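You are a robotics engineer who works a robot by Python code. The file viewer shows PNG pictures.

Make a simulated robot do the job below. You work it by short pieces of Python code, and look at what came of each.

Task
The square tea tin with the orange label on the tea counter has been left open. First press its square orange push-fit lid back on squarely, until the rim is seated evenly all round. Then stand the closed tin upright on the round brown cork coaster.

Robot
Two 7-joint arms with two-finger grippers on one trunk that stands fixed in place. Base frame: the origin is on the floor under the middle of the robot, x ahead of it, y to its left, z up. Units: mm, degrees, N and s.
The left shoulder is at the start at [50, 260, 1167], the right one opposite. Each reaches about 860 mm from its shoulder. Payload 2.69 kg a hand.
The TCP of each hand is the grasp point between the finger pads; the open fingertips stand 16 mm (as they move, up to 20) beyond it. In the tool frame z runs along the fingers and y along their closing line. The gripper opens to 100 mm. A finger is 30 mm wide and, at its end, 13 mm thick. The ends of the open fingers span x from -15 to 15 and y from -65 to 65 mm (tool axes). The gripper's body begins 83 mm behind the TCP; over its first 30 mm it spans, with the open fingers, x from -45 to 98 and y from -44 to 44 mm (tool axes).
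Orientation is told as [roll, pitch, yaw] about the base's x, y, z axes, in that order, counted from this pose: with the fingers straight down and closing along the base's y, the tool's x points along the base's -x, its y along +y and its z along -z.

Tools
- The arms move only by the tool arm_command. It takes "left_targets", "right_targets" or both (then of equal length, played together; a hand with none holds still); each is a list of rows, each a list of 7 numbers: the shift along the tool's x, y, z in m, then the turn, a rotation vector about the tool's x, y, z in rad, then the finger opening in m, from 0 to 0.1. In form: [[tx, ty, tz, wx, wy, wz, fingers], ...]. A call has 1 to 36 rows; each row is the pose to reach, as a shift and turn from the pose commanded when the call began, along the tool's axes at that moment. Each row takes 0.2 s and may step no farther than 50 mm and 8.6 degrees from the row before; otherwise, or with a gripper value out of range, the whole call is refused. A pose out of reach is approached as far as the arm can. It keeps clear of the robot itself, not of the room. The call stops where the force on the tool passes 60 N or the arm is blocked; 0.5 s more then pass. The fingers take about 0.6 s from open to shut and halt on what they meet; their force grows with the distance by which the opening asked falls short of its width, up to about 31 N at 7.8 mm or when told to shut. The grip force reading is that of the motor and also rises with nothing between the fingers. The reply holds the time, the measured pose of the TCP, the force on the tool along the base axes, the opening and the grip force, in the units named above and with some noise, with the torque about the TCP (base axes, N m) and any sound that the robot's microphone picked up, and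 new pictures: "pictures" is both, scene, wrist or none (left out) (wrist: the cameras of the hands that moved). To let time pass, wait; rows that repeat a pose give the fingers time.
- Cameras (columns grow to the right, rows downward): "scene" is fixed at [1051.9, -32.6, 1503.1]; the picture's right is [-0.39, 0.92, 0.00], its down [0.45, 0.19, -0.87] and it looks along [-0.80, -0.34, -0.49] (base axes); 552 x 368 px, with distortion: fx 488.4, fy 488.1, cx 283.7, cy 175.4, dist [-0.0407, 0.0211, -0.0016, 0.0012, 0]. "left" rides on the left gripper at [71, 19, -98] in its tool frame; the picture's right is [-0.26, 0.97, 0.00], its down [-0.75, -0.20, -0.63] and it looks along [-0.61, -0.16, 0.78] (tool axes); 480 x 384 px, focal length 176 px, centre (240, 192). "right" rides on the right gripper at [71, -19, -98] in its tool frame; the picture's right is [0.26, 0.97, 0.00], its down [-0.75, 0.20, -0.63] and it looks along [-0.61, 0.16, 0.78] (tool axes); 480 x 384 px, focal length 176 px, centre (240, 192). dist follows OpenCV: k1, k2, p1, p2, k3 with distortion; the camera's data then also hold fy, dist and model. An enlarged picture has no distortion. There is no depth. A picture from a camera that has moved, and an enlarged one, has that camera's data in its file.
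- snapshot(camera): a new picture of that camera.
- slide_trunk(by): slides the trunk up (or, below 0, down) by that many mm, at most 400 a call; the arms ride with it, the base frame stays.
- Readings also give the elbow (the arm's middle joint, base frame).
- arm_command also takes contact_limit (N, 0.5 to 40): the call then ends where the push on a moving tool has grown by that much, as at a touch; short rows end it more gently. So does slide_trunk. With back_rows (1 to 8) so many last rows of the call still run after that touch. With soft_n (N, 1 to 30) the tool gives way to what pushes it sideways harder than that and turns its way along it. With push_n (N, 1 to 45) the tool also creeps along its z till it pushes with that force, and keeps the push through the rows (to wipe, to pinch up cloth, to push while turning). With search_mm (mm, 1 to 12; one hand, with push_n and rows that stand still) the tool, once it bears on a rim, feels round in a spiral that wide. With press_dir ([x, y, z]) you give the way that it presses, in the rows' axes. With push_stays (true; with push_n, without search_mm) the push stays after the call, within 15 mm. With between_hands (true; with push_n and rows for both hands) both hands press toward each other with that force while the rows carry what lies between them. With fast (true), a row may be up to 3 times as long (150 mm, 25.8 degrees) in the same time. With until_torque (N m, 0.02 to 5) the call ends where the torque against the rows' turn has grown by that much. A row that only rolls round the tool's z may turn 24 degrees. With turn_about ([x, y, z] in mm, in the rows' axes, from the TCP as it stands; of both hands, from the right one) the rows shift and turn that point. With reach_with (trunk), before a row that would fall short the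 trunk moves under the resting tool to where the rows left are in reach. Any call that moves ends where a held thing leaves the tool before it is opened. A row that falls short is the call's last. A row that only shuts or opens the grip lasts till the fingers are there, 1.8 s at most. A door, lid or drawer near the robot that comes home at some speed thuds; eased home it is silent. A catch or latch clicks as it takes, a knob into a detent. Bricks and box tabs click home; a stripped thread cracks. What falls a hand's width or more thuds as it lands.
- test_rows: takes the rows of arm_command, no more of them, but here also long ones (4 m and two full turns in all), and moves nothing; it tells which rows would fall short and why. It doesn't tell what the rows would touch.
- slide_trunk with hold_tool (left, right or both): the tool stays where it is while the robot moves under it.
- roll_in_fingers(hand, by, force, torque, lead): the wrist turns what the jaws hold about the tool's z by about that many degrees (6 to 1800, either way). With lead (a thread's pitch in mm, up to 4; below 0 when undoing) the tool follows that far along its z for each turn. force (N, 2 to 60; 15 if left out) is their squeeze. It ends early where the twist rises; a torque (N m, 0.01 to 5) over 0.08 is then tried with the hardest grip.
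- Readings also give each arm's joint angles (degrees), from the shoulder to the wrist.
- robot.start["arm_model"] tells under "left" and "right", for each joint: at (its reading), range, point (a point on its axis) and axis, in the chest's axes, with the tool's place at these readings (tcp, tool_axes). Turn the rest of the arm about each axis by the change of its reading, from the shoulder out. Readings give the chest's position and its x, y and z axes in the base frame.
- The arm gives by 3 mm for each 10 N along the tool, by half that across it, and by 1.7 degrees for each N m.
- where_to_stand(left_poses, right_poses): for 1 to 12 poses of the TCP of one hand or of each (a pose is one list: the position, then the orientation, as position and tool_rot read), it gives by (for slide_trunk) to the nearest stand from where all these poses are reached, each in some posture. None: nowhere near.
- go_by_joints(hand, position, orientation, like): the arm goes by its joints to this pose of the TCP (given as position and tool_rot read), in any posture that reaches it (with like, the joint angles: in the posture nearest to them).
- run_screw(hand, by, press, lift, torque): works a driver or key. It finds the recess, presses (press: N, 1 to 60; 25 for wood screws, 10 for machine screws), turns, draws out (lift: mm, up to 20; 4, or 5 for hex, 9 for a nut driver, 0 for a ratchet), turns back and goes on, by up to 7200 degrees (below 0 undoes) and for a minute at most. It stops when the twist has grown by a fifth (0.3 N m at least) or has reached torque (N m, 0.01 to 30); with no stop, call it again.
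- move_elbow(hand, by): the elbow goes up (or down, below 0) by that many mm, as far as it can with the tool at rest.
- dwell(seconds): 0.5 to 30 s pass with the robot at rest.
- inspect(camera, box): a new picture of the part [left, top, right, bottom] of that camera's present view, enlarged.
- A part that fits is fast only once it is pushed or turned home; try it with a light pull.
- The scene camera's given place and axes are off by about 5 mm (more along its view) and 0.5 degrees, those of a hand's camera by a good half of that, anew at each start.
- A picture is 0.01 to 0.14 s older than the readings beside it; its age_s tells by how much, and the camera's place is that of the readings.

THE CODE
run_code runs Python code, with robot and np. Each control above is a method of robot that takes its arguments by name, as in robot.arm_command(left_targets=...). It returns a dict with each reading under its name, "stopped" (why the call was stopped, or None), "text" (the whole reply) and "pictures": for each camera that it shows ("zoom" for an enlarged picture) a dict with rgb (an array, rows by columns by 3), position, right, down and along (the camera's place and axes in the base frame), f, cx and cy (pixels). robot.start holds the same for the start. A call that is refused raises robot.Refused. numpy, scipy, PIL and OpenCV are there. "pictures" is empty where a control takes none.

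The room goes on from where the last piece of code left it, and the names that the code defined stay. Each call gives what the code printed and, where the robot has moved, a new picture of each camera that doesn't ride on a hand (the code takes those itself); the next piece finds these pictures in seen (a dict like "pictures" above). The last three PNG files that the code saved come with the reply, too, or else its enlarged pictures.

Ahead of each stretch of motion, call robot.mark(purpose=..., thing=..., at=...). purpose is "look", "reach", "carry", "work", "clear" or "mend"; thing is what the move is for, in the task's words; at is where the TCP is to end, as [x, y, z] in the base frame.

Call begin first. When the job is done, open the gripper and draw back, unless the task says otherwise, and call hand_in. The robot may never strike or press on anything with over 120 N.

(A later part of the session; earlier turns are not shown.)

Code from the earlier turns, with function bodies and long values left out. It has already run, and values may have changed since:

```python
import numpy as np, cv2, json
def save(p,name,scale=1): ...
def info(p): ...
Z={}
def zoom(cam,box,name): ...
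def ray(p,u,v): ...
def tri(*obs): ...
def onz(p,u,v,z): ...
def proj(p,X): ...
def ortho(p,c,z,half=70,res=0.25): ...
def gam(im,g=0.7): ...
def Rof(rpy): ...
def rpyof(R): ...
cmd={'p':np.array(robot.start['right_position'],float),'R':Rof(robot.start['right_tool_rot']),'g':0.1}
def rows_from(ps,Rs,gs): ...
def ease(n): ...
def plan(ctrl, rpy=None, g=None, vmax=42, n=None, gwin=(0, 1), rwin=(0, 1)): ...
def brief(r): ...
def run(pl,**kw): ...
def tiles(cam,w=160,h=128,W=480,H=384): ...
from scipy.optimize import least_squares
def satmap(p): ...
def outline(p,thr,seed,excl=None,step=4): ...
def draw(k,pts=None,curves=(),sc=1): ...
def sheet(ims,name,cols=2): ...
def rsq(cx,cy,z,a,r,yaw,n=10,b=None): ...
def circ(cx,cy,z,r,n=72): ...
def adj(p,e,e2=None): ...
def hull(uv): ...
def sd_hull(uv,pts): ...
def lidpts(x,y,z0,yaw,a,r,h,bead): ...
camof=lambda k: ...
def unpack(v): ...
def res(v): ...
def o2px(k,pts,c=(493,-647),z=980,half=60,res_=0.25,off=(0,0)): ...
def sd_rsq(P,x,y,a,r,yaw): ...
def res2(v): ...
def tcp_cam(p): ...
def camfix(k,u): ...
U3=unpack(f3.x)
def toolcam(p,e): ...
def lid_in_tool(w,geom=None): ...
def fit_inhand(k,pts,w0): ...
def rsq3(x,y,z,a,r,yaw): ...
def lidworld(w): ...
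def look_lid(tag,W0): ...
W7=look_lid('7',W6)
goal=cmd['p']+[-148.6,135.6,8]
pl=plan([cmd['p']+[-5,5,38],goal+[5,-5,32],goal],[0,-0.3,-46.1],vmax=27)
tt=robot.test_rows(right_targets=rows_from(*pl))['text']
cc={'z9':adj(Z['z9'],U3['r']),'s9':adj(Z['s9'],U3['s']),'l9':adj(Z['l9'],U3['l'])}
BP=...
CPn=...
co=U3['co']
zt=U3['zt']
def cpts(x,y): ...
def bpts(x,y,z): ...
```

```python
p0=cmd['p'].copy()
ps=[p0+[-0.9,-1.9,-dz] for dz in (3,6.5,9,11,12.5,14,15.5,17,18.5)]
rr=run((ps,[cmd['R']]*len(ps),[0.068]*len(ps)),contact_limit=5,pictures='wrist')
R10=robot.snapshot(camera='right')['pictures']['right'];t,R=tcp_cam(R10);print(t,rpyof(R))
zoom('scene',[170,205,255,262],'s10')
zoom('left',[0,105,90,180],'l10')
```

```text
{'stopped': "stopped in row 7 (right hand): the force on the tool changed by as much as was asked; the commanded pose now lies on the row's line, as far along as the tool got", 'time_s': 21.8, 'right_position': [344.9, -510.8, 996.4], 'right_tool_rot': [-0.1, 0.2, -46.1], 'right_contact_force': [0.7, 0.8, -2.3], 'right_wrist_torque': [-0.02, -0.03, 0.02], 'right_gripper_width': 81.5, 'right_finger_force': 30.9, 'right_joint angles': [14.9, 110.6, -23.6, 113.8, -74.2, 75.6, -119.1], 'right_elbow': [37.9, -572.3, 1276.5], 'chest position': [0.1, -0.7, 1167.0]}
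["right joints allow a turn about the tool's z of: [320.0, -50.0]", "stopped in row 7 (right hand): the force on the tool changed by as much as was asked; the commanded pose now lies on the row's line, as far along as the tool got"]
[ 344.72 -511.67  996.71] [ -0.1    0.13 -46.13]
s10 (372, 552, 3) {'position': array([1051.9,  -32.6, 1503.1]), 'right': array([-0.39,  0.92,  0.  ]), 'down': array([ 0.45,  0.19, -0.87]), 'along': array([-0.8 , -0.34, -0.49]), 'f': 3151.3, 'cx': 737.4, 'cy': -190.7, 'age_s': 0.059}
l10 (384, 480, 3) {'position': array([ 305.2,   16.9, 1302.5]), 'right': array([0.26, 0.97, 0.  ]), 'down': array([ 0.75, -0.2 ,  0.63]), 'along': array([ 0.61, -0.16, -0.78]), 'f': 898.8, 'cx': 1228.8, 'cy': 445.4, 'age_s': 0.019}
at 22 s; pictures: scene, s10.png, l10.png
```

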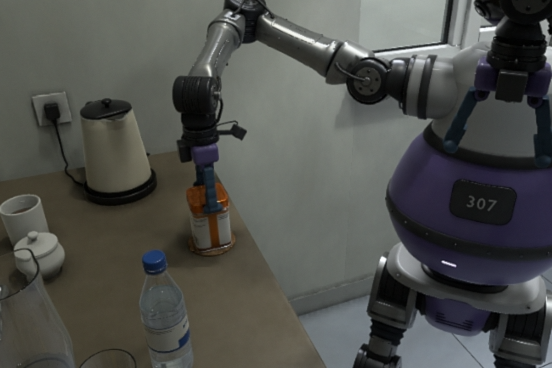

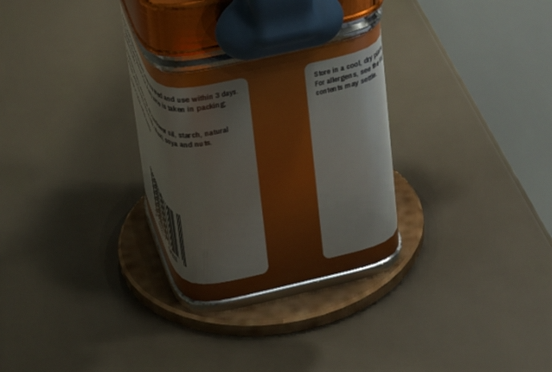

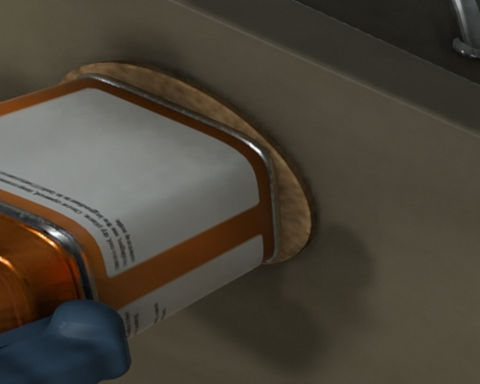

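```python
robot.mark(purpose='clear',thing='closed tea tin',at=[330,-490,1130])
p0=cmd['p']+[0,0,-0.8]
rr=run(([p0,p0],[cmd['R']]*2,[0.075,0.1]))
if rr['right_gripper_width']>95:
    rr=run(plan([cmd['p']+[0,0,90],cmd['p']+[-15,21,134]],None,vmax=36),pictures='wrist')
    R11=robot.snapshot(camera='right')['pictures']['right'];save(R11,'r11.png',2)
    zoom('scene',[165,175,260,262],'s11')
    zoom('left',[0,105,90,195],'l11')
    sheet([draw('s11',None,[],2)],'a.png',1);sheet([draw('l11',None,[],2)],'b.png',1);save(R11,'r11.png',2)
```

```text
{'stopped': None, 'time_s': 22.6, 'right_position': [344.1, -509.7, 994.5], 'right_tool_rot': [-0.1, 0.2, -46.1], 'right_contact_force': [0.0, 0.6, 0.0], 'right_wrist_torque': [0.0, -0.01, 0.0], 'right_gripper_width': 100.1, 'right_finger_force': 0.1, 'right_joint angles': [15.1, 110.7, -24.1, 113.8, -74.3, 75.3, -119.2], 'right_elbow': [39.3, -571.3, 1276.4], 'chest position': [0.1, -0.7, 1167.1]}
["right joints allow a turn about the tool's z of: [320.0, -50.0]"]
{'stopped': None, 'time_s': 24.3, 'right_position': [328.4, -489.2, 1130.0], 'right_tool_rot': [-0.1, 0.1, -46.1], 'right_contact_force': [0.0, 0.0, -0.6], 'right_wrist_torque': [0.0, 0.02, -0.02], 'right_gripper_width': 100.1, 'right_finger_force': 0.1, 'right_joint angles': [20.0, 119.2, -10.2, 111.7, -60.1, 90.6, -119.8], 'right_elbow': [15.3, -548.4, 1323.9], 'chest position': [0.0, -0.7, 1167.4]}
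["right joints allow a turn about the tool's z of: [310.0, -60.0]"]
s11 (372, 552, 3) {'position': array([1051.9,  -32.6, 1503.1]), 'right': array([-0.39,  0.92,  0.  ]), 'down': array([ 0.45,  0.19, -0.87]), 'along': array([-0.8 , -0.34, -0.49]), 'f': 2075.6, 'cx': 579.8, 'cy': 1.7, 'age_s': 0.095}
l11 (384, 480, 3) {'position': array([ 305. ,   16.8, 1302.5]), 'right': array([0.26, 0.97, 0.  ]), 'down': array([ 0.75, -0.2 ,  0.63]), 'along': array([ 0.61, -0.16, -0.78]), 'f': 749.0, 'cx': 1024.0, 'cy': 371.2, 'age_s': 0.022}
at 24 s; pictures: scene, a.png, b.png, r11.png
```

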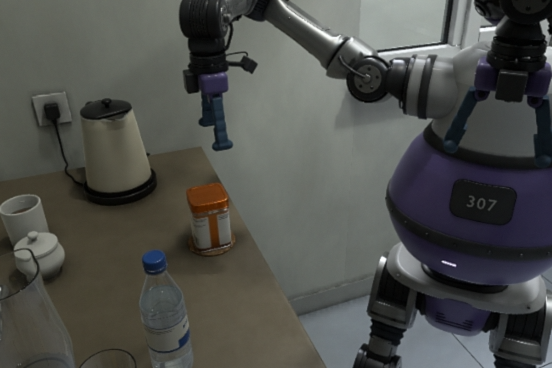

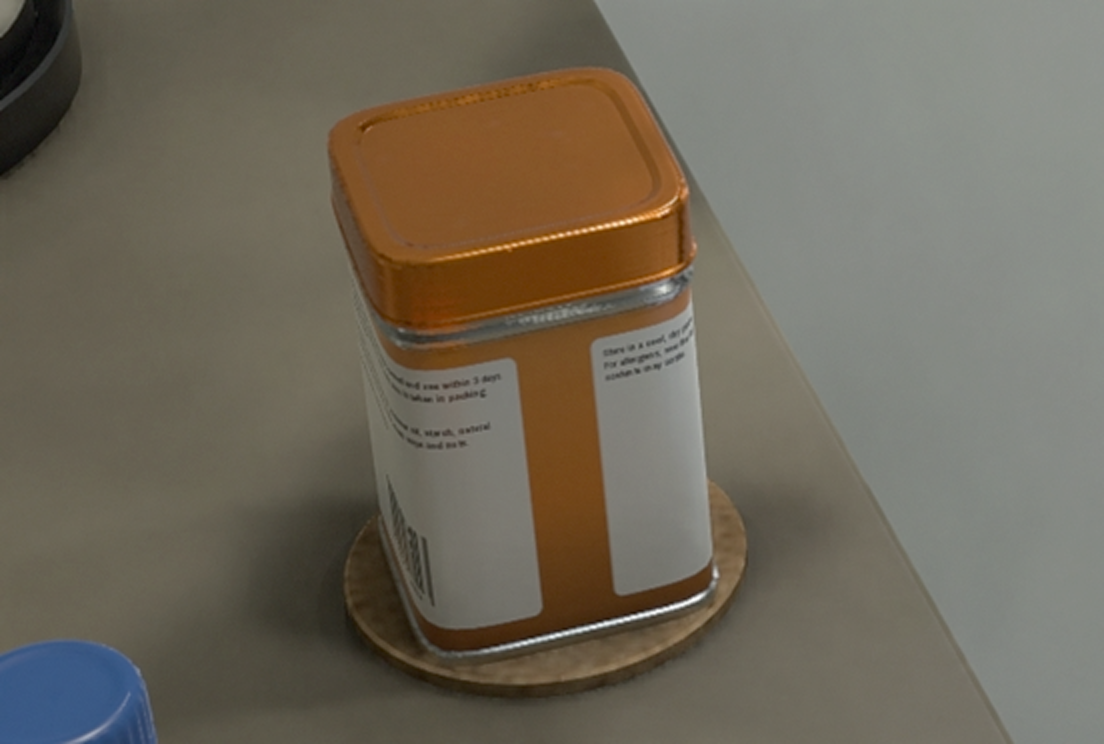

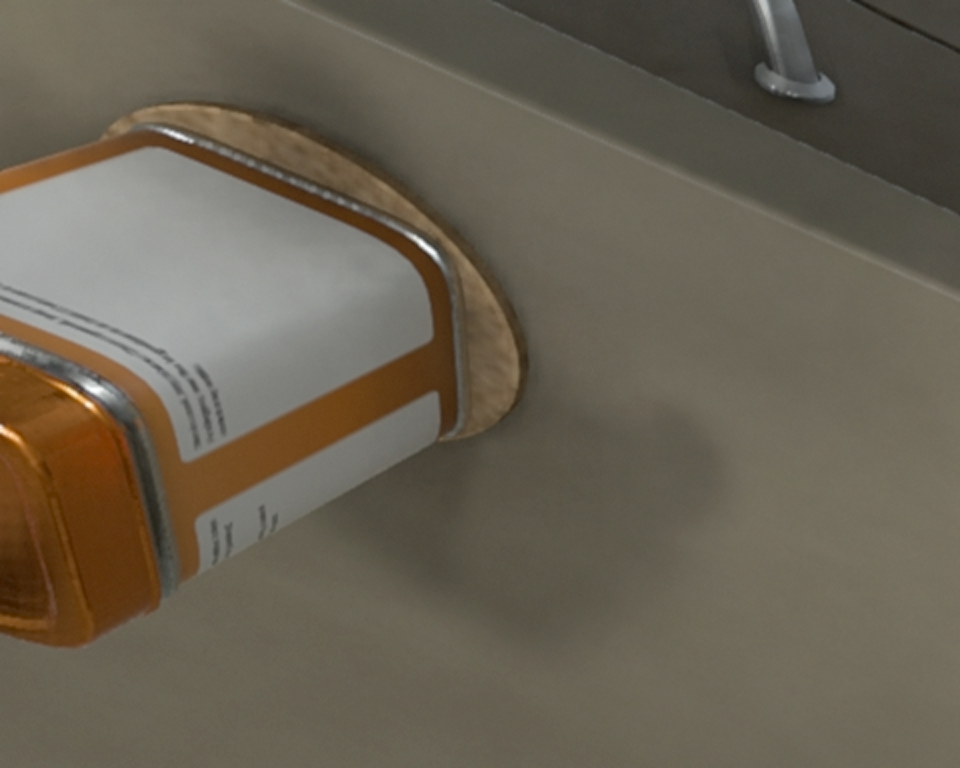

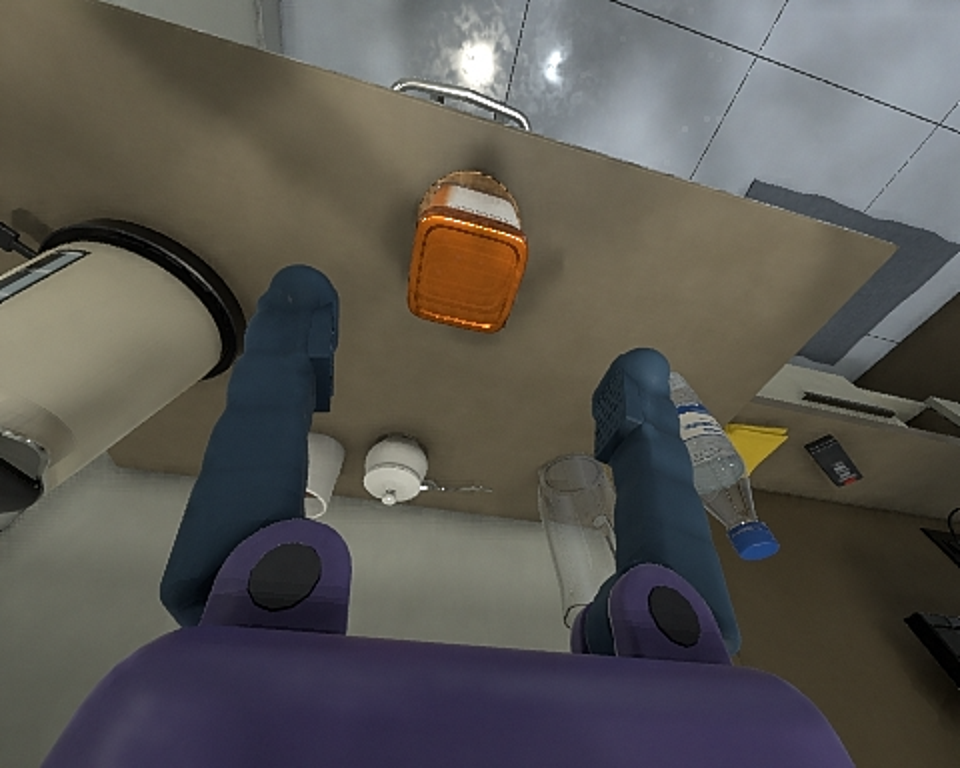

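Request:
hand_in()

```text
Handed in.
```

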